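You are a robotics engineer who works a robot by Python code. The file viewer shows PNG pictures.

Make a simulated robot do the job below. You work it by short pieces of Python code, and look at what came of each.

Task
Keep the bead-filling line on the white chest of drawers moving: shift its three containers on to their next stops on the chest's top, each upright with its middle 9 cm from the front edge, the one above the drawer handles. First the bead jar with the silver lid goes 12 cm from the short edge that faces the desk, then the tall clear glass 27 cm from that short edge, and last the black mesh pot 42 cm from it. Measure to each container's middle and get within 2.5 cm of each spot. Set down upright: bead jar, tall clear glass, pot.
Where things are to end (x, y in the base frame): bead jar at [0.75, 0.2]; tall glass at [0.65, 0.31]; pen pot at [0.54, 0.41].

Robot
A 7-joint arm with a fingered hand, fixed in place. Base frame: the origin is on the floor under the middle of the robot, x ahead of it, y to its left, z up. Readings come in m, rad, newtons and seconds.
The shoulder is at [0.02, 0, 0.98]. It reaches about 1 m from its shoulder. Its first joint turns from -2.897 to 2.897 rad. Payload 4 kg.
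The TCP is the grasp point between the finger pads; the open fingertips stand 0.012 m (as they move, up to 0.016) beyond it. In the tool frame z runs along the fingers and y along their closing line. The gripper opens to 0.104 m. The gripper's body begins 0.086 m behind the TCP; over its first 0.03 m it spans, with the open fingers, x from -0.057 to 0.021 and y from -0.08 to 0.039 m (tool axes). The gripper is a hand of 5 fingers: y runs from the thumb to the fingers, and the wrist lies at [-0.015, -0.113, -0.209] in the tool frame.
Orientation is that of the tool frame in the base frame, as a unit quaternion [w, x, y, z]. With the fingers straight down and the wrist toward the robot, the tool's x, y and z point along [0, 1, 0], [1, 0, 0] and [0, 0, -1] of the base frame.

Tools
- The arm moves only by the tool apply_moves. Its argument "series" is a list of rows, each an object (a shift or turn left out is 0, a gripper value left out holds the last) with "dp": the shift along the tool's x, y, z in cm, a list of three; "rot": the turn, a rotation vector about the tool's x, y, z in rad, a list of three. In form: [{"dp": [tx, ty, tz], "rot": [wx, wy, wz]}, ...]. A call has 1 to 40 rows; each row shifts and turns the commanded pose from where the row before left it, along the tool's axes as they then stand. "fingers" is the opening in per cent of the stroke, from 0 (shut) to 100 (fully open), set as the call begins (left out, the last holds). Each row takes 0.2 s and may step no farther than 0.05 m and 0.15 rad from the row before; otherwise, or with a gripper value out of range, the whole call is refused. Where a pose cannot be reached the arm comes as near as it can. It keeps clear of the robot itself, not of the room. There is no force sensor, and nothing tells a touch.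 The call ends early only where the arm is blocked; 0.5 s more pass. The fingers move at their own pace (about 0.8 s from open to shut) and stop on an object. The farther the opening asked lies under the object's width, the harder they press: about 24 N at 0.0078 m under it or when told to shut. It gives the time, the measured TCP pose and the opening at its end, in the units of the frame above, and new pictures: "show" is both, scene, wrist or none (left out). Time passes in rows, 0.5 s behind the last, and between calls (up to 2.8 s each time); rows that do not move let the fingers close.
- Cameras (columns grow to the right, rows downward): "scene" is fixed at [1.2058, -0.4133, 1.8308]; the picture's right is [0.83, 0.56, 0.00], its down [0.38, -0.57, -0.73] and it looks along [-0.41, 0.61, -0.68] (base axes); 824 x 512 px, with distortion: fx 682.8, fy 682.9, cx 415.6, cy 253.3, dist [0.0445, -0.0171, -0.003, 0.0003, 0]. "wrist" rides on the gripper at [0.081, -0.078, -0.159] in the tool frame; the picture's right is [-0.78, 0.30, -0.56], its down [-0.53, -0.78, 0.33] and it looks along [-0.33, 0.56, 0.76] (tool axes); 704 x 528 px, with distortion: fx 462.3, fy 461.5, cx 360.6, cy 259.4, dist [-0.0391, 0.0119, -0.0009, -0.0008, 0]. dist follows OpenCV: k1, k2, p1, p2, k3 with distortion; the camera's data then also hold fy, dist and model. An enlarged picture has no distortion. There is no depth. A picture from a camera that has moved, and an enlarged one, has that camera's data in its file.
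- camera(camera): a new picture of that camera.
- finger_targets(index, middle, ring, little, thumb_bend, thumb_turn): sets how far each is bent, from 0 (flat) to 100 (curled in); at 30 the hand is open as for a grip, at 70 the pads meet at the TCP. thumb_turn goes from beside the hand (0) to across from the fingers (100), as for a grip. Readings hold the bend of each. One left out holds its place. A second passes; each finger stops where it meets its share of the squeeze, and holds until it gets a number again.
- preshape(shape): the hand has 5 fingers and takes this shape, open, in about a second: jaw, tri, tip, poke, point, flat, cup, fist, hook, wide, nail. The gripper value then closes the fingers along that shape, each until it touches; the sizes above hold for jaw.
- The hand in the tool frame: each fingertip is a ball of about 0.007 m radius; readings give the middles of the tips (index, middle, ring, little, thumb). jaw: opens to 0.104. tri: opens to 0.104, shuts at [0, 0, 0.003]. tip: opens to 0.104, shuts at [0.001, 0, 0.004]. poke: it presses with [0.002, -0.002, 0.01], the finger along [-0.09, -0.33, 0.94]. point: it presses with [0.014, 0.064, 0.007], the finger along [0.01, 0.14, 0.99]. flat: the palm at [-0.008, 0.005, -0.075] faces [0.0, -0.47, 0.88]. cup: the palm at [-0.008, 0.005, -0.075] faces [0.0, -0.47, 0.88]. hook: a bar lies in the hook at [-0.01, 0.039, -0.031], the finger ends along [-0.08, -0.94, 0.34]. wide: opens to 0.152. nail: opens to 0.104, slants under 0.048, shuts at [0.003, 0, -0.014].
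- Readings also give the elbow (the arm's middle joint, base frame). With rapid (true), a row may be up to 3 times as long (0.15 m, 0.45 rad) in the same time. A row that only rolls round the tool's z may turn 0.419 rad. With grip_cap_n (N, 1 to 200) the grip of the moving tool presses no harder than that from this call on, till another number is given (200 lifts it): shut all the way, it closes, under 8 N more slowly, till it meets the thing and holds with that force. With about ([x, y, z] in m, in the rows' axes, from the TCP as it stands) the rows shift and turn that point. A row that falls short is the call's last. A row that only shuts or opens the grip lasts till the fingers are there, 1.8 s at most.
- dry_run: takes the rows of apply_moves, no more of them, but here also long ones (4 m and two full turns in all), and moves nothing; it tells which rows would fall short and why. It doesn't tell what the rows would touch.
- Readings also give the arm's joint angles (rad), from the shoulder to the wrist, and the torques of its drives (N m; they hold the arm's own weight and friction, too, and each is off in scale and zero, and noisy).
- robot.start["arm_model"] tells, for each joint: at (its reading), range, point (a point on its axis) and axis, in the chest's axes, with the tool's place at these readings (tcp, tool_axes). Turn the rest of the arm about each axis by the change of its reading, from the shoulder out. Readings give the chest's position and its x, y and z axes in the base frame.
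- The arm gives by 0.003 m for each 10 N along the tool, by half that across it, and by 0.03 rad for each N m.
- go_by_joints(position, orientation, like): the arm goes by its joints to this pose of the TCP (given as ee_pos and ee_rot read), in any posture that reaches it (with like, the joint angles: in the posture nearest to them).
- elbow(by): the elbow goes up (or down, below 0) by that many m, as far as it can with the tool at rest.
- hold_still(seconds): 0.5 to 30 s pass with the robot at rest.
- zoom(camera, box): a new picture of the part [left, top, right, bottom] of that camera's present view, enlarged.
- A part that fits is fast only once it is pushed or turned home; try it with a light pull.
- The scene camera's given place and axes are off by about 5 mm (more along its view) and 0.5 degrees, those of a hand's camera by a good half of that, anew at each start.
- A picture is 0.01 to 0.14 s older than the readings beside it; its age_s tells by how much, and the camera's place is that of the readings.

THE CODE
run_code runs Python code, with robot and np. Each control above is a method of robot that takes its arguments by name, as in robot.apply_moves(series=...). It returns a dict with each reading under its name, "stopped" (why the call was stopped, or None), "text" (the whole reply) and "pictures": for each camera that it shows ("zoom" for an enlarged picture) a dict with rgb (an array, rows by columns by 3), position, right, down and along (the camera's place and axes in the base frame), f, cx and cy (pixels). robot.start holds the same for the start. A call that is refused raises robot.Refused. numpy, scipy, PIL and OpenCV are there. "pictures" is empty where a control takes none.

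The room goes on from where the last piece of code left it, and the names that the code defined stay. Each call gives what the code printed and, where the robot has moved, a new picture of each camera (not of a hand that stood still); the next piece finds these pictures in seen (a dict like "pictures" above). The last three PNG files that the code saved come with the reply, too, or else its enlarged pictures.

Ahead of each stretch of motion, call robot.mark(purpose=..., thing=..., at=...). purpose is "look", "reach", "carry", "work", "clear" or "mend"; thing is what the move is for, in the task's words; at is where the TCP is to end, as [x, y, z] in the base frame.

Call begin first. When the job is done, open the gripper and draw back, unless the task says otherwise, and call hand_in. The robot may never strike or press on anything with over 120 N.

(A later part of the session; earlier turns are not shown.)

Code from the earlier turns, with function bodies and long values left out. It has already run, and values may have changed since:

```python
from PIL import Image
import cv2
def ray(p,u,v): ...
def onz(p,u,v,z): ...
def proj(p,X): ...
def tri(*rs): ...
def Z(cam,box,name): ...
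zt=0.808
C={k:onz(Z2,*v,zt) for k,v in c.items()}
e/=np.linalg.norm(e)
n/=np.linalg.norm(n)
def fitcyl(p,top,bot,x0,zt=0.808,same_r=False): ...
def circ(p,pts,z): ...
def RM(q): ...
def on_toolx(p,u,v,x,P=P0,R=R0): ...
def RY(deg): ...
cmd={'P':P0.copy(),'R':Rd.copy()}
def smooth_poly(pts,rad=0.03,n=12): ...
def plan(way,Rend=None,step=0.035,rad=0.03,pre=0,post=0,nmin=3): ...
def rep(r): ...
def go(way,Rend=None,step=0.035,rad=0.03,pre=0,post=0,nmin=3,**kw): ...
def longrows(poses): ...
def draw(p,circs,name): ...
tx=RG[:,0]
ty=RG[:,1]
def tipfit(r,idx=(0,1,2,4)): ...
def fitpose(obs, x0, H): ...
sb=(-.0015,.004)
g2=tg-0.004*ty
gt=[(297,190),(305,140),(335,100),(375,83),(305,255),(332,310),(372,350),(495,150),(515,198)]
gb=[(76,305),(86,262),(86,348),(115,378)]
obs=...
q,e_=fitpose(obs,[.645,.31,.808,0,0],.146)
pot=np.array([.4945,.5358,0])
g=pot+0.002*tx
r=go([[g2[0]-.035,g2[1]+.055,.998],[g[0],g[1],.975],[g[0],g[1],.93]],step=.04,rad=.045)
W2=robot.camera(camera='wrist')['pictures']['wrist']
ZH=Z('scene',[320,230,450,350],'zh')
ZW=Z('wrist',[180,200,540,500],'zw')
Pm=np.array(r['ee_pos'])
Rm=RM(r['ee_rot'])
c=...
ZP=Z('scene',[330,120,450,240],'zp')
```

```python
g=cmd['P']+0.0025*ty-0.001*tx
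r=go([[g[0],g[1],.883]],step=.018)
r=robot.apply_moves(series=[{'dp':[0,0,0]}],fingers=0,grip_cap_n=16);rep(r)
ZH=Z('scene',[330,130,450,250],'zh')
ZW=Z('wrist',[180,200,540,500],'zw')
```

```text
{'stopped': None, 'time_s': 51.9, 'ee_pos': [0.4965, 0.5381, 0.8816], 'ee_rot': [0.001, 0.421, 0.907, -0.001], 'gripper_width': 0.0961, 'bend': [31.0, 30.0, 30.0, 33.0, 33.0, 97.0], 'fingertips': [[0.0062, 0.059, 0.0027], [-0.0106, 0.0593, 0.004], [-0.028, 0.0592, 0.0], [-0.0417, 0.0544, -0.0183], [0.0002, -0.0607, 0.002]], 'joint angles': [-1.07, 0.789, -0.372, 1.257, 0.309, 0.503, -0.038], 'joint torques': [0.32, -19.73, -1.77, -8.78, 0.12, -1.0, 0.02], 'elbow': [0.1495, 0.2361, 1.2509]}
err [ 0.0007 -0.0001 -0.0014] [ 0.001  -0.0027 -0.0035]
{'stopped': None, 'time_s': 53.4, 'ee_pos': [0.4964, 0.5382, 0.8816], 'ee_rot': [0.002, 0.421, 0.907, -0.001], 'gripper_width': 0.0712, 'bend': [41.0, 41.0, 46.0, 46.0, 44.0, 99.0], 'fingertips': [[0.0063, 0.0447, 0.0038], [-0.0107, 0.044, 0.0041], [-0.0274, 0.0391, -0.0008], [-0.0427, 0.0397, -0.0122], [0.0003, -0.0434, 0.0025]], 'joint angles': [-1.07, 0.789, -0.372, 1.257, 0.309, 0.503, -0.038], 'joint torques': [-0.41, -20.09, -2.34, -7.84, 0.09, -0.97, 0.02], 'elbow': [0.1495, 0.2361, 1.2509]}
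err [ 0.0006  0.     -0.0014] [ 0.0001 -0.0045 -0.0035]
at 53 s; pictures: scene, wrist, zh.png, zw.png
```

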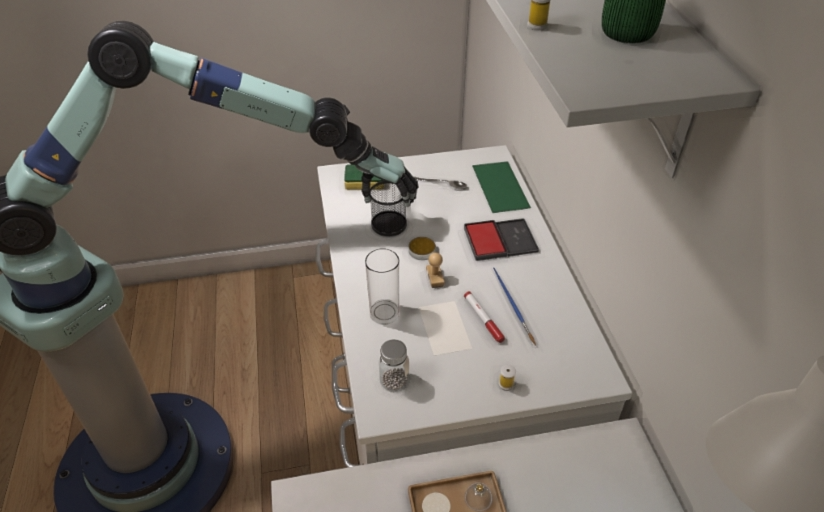

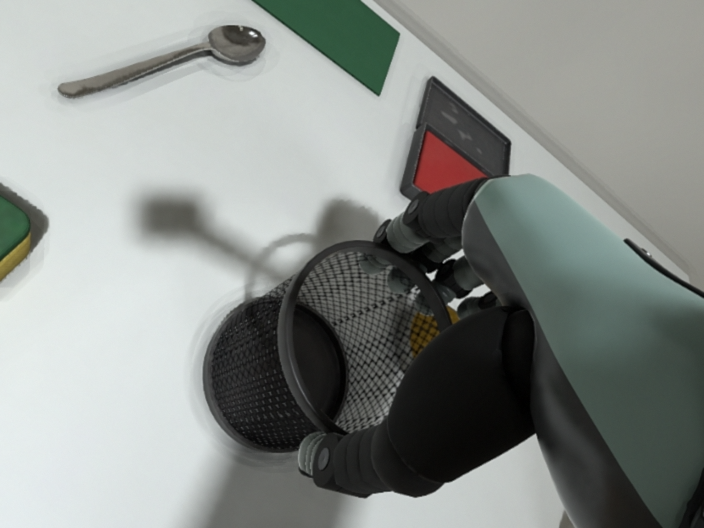

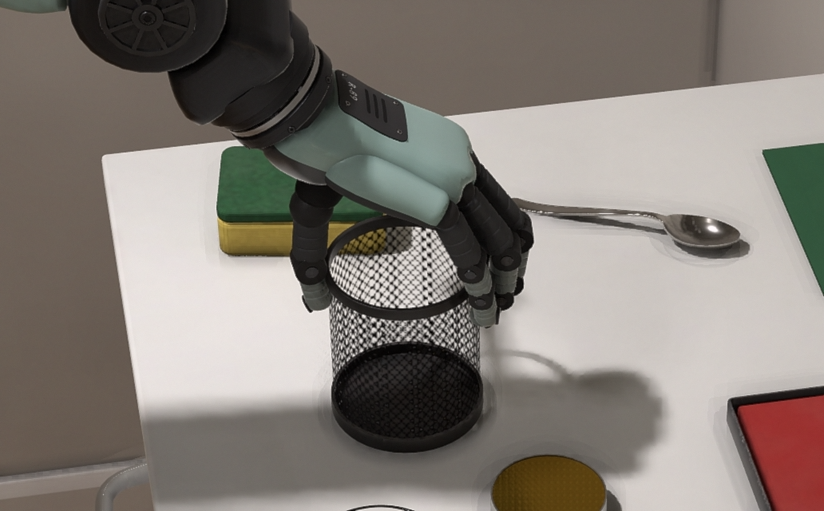

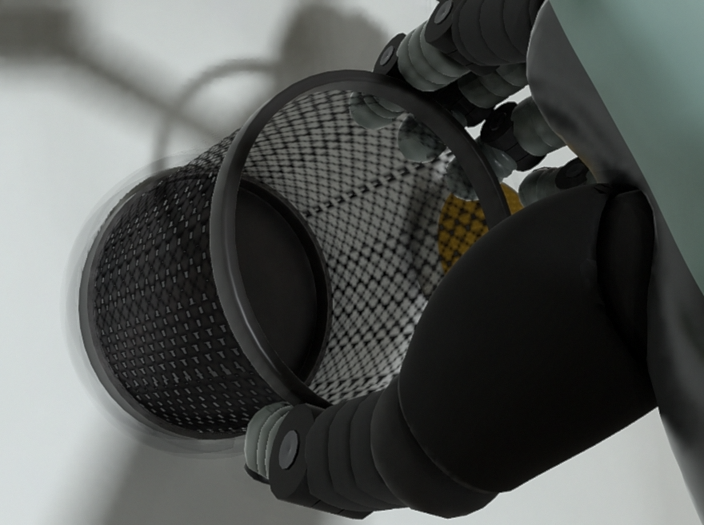

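```python
tp=np.array([.542,.412,0]);g2=tp+0.002*tx-0.001*ty
robot.mark(purpose='carry',thing='black mesh pot',at=[g2[0],g2[1],.883])
p=cmd['P'].copy()
r=go([[p[0],p[1],.913],[g2[0],g2[1],.913],[g2[0],g2[1],.8825]],step=.022,rad=.025,post=1)
ZH=Z('scene',[320,180,450,310],'zh')
ZW=Z('wrist',[180,200,540,500],'zw')
```

```text
{'stopped': None, 'time_s': 56.2, 'ee_pos': [0.5408, 0.4137, 0.8811], 'ee_rot': [0.001, 0.421, 0.907, 0.0], 'gripper_width': 0.0703, 'bend': [41.0, 42.0, 46.0, 46.0, 45.0, 99.0], 'fingertips': [[0.0063, 0.0447, 0.0038], [-0.0107, 0.044, 0.0041], [-0.0274, 0.0391, -0.0008], [-0.0427, 0.0397, -0.0122], [0.0004, -0.0419, 0.003]], 'joint angles': [-0.794, 0.646, -0.227, 1.471, 0.408, 0.414, -0.368], 'joint torques': [-0.07, -18.07, -1.16, -7.48, 0.15, -0.78, 0.0], 'elbow': [0.1791, 0.1647, 1.2838]}
err [ 0.0009  0.0008 -0.0014] [-0.0008 -0.0018 -0.0035]
at 56 s; pictures: scene, wrist, zh.png, zw.png
```

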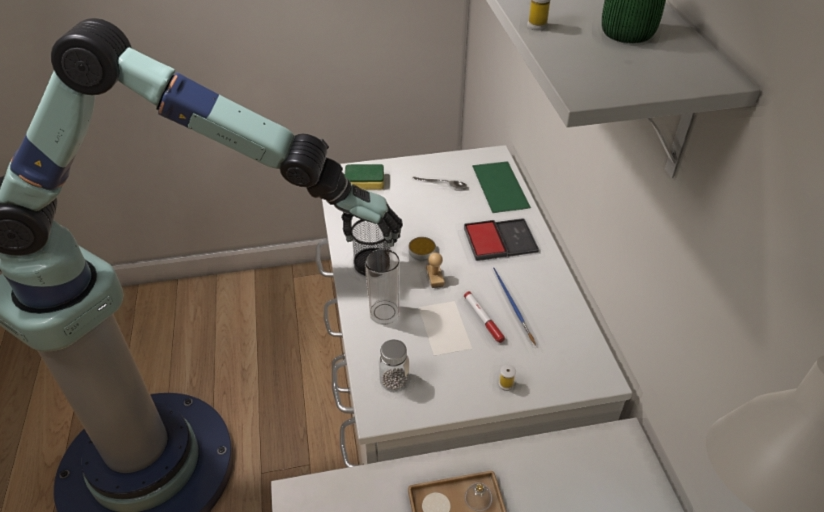

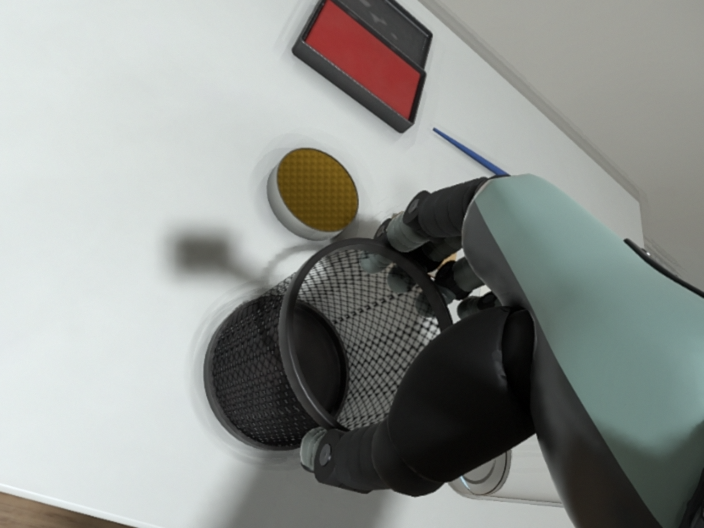

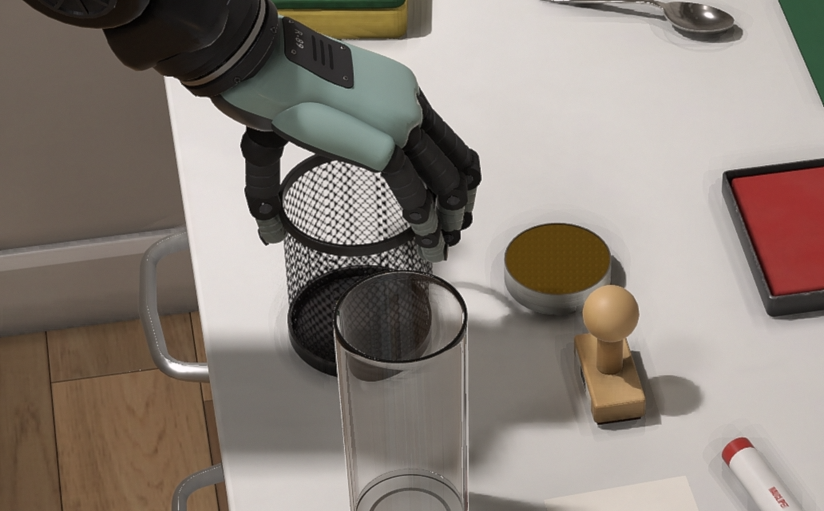

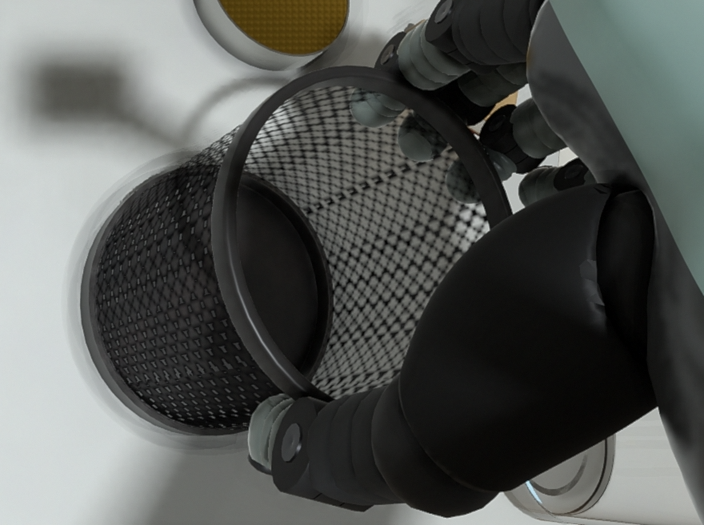

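```python
robot.mark(purpose='clear',thing='black mesh pot',at=[.47,.38,1.06])
r=go([[g2[0],g2[1],.975],[.47,.38,1.06]],step=.035,rad=.035,pre=3,fingers=100)
ZF=Z('scene',[320,200,460,400],'zf')
ZA2=Z('scene',[290,130,660,480],'za2')
W5=robot.camera(camera='wrist')['pictures']['wrist']
T=[(.752,.201,.09,.0265),(.647,.308,.146,.031),(.542,.413,.094,.041)]
draw(W5,[(x,y,z,rr,(255,0,0)) for x,y,h,rr in T for z in(.808,.808+h)],'o1')
```

```text
{'stopped': None, 'time_s': 59.9, 'ee_pos': [0.4693, 0.3811, 1.0583], 'ee_rot': [0.002, 0.421, 0.907, -0.001], 'gripper_width': 0.103, 'bend': [31.0, 30.0, 30.0, 33.0, 30.0, 97.0], 'fingertips': [[0.0053, 0.0562, 0.0041], [-0.0113, 0.0587, 0.0044], [-0.0279, 0.059, -0.0007], [-0.0421, 0.0546, -0.0183], [0.0003, -0.0603, 0.0022]], 'joint angles': [-0.953, 0.291, -0.353, 1.501, 0.195, 0.728, -0.159], 'joint torques': [-0.08, -12.31, -0.69, -8.92, 0.16, -0.8, -0.02], 'elbow': [0.0819, 0.0899, 1.3457]}
err [-0.0007  0.0011 -0.0017] [ 0.0001 -0.0045 -0.0035]
at 60 s; pictures: scene, wrist, zf.png, za2.png, o1.png
```

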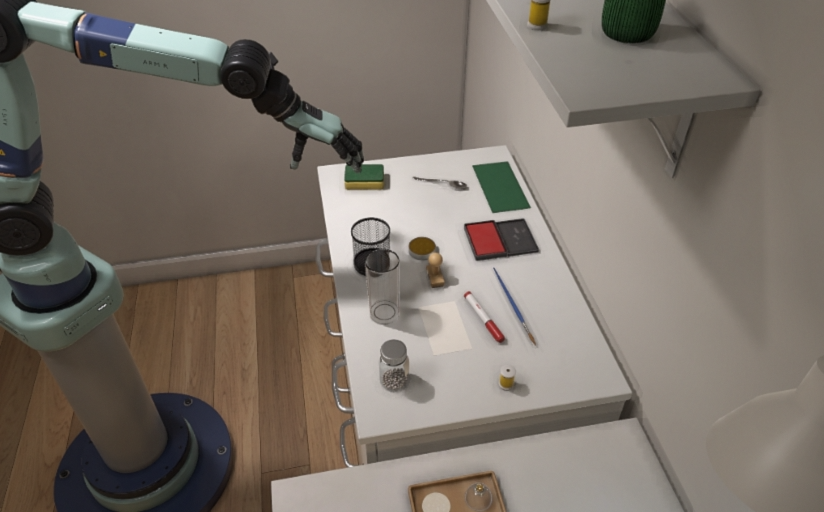

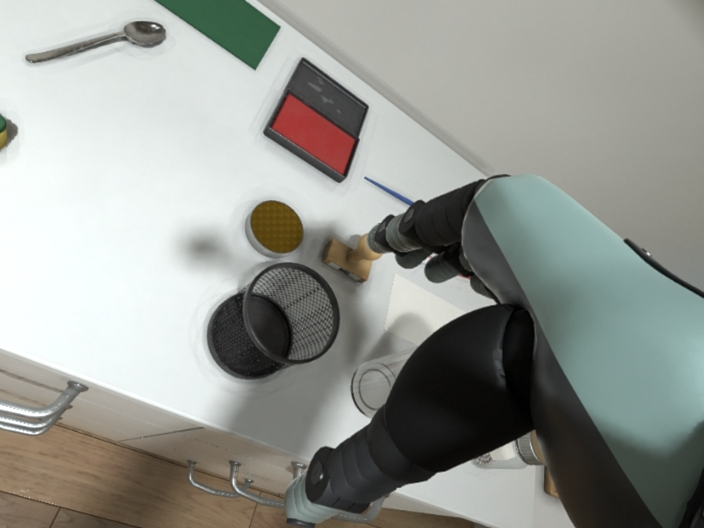

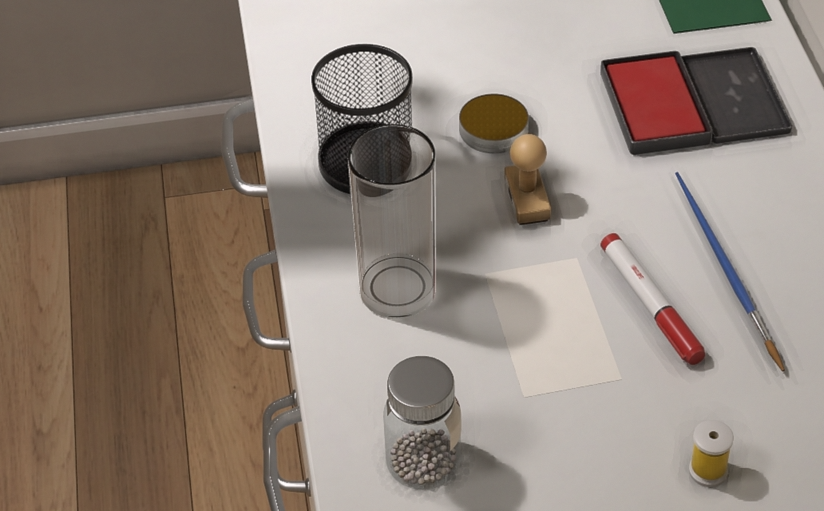

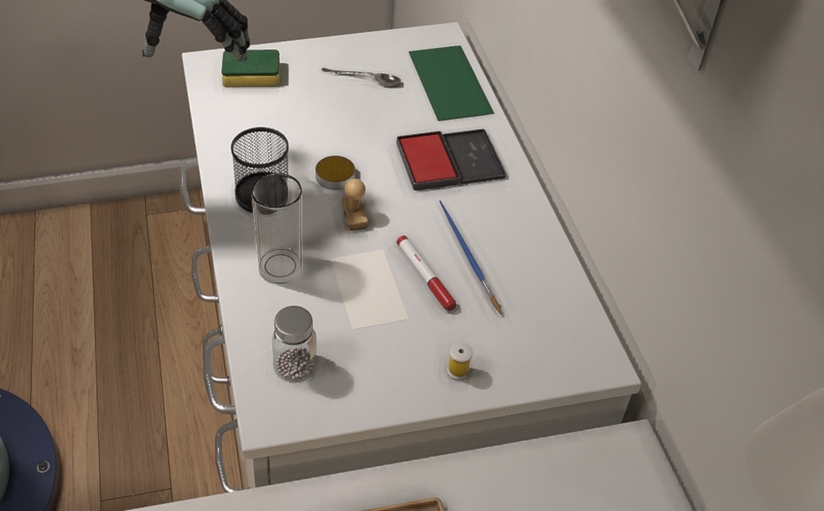

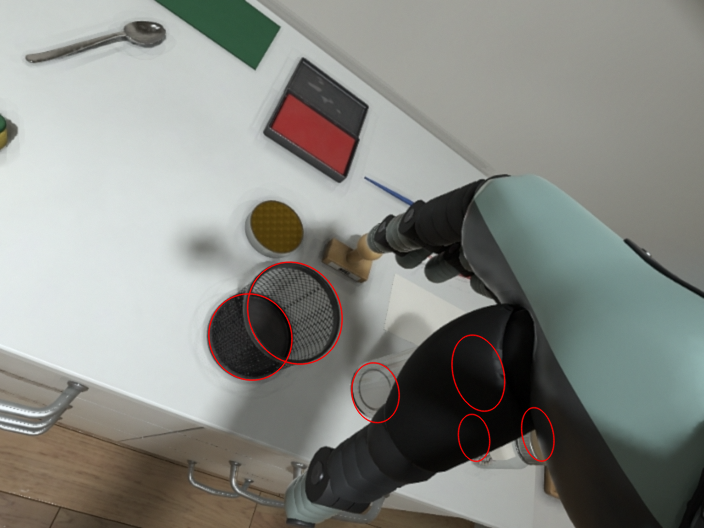

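```python
ZK=Z('scene',[335,335,475,455],'zk')
res={'jar':circ(ZF,[(387,382),(397,363),(421,356),(445,363),(454,381),(445,399),(421,407),(397,400)],.898),
'glass':circ(ZF,[(348,157),(362,134),(392,125),(423,134),(436,155),(423,177),(392,186),(361,178)],.954),
'pot':circ(ZF,[(311,80),(327,54),(362,44),(398,53),(413,76),(398,101),(362,112),(326,103)],.902)}
for k,v in res.items():
    d=np.r_[v[:2],zt]-C['FR'];print(k,v,'from short edge %.3f, from front %.3f'%(d@e,d@n))
pts=np.array([C['FR']+e*.2,C['FR'],C['FR']+n*.2]);im=ZK['rgb'].copy()
cv2.polylines(im,[np.round(proj(ZK,pts)*16).astype(np.int32)],False,(255,0,0),1,cv2.LINE_AA,4)
a=np.linspace(0,2*np.pi,60);t0=C['FR']+e*.12+n*.09
cv2.polylines(im,[np.round(proj(ZK,np.c_[t0[0]+.025*np.cos(a),t0[1]+.025*np.sin(a),np.full(60,zt)])*16).astype(np.int32)],True,(0,160,0),1,cv2.LINE_AA,4)
cv2.circle(im,tuple(int(x) for x in proj(ZK,np.r_[res['jar'][:2],zt])[0]),3,(0,0,255),-1)
Image.fromarray(im).save('o2.png')
```

```text
jar [0.7542 0.1903 0.0226] from short edge 0.106, from front 0.079
glass [0.6435 0.3131 0.032 ] from short edge 0.272, from front 0.087
pot [0.5366 0.4165 0.0414] from short edge 0.420, from front 0.083
at 60 s; pictures: zk.png, o2.png
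```

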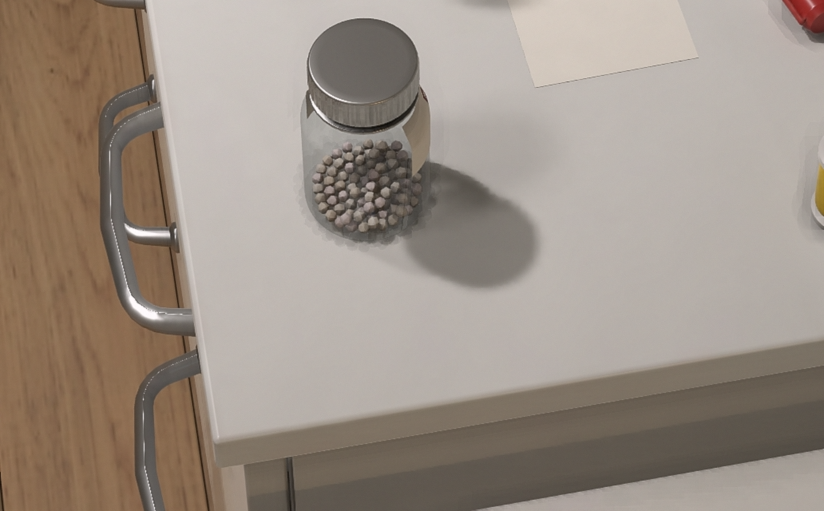

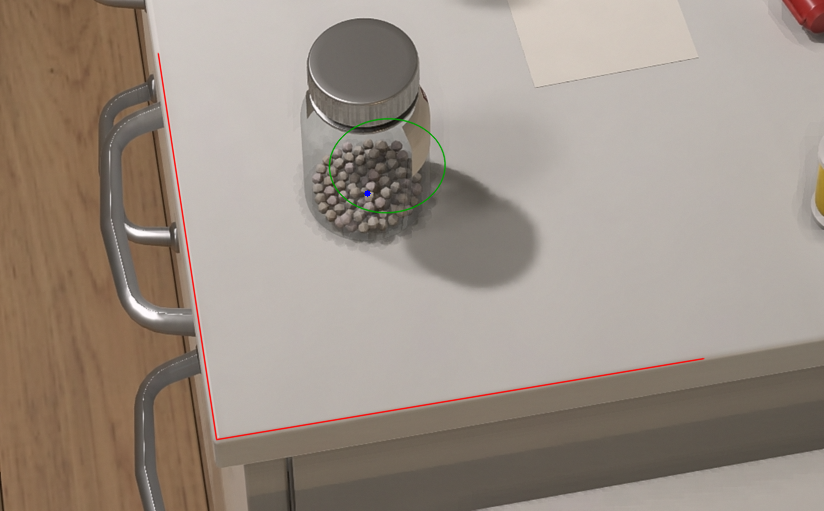

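Request:
hand_in()

```text
Handed in.
```

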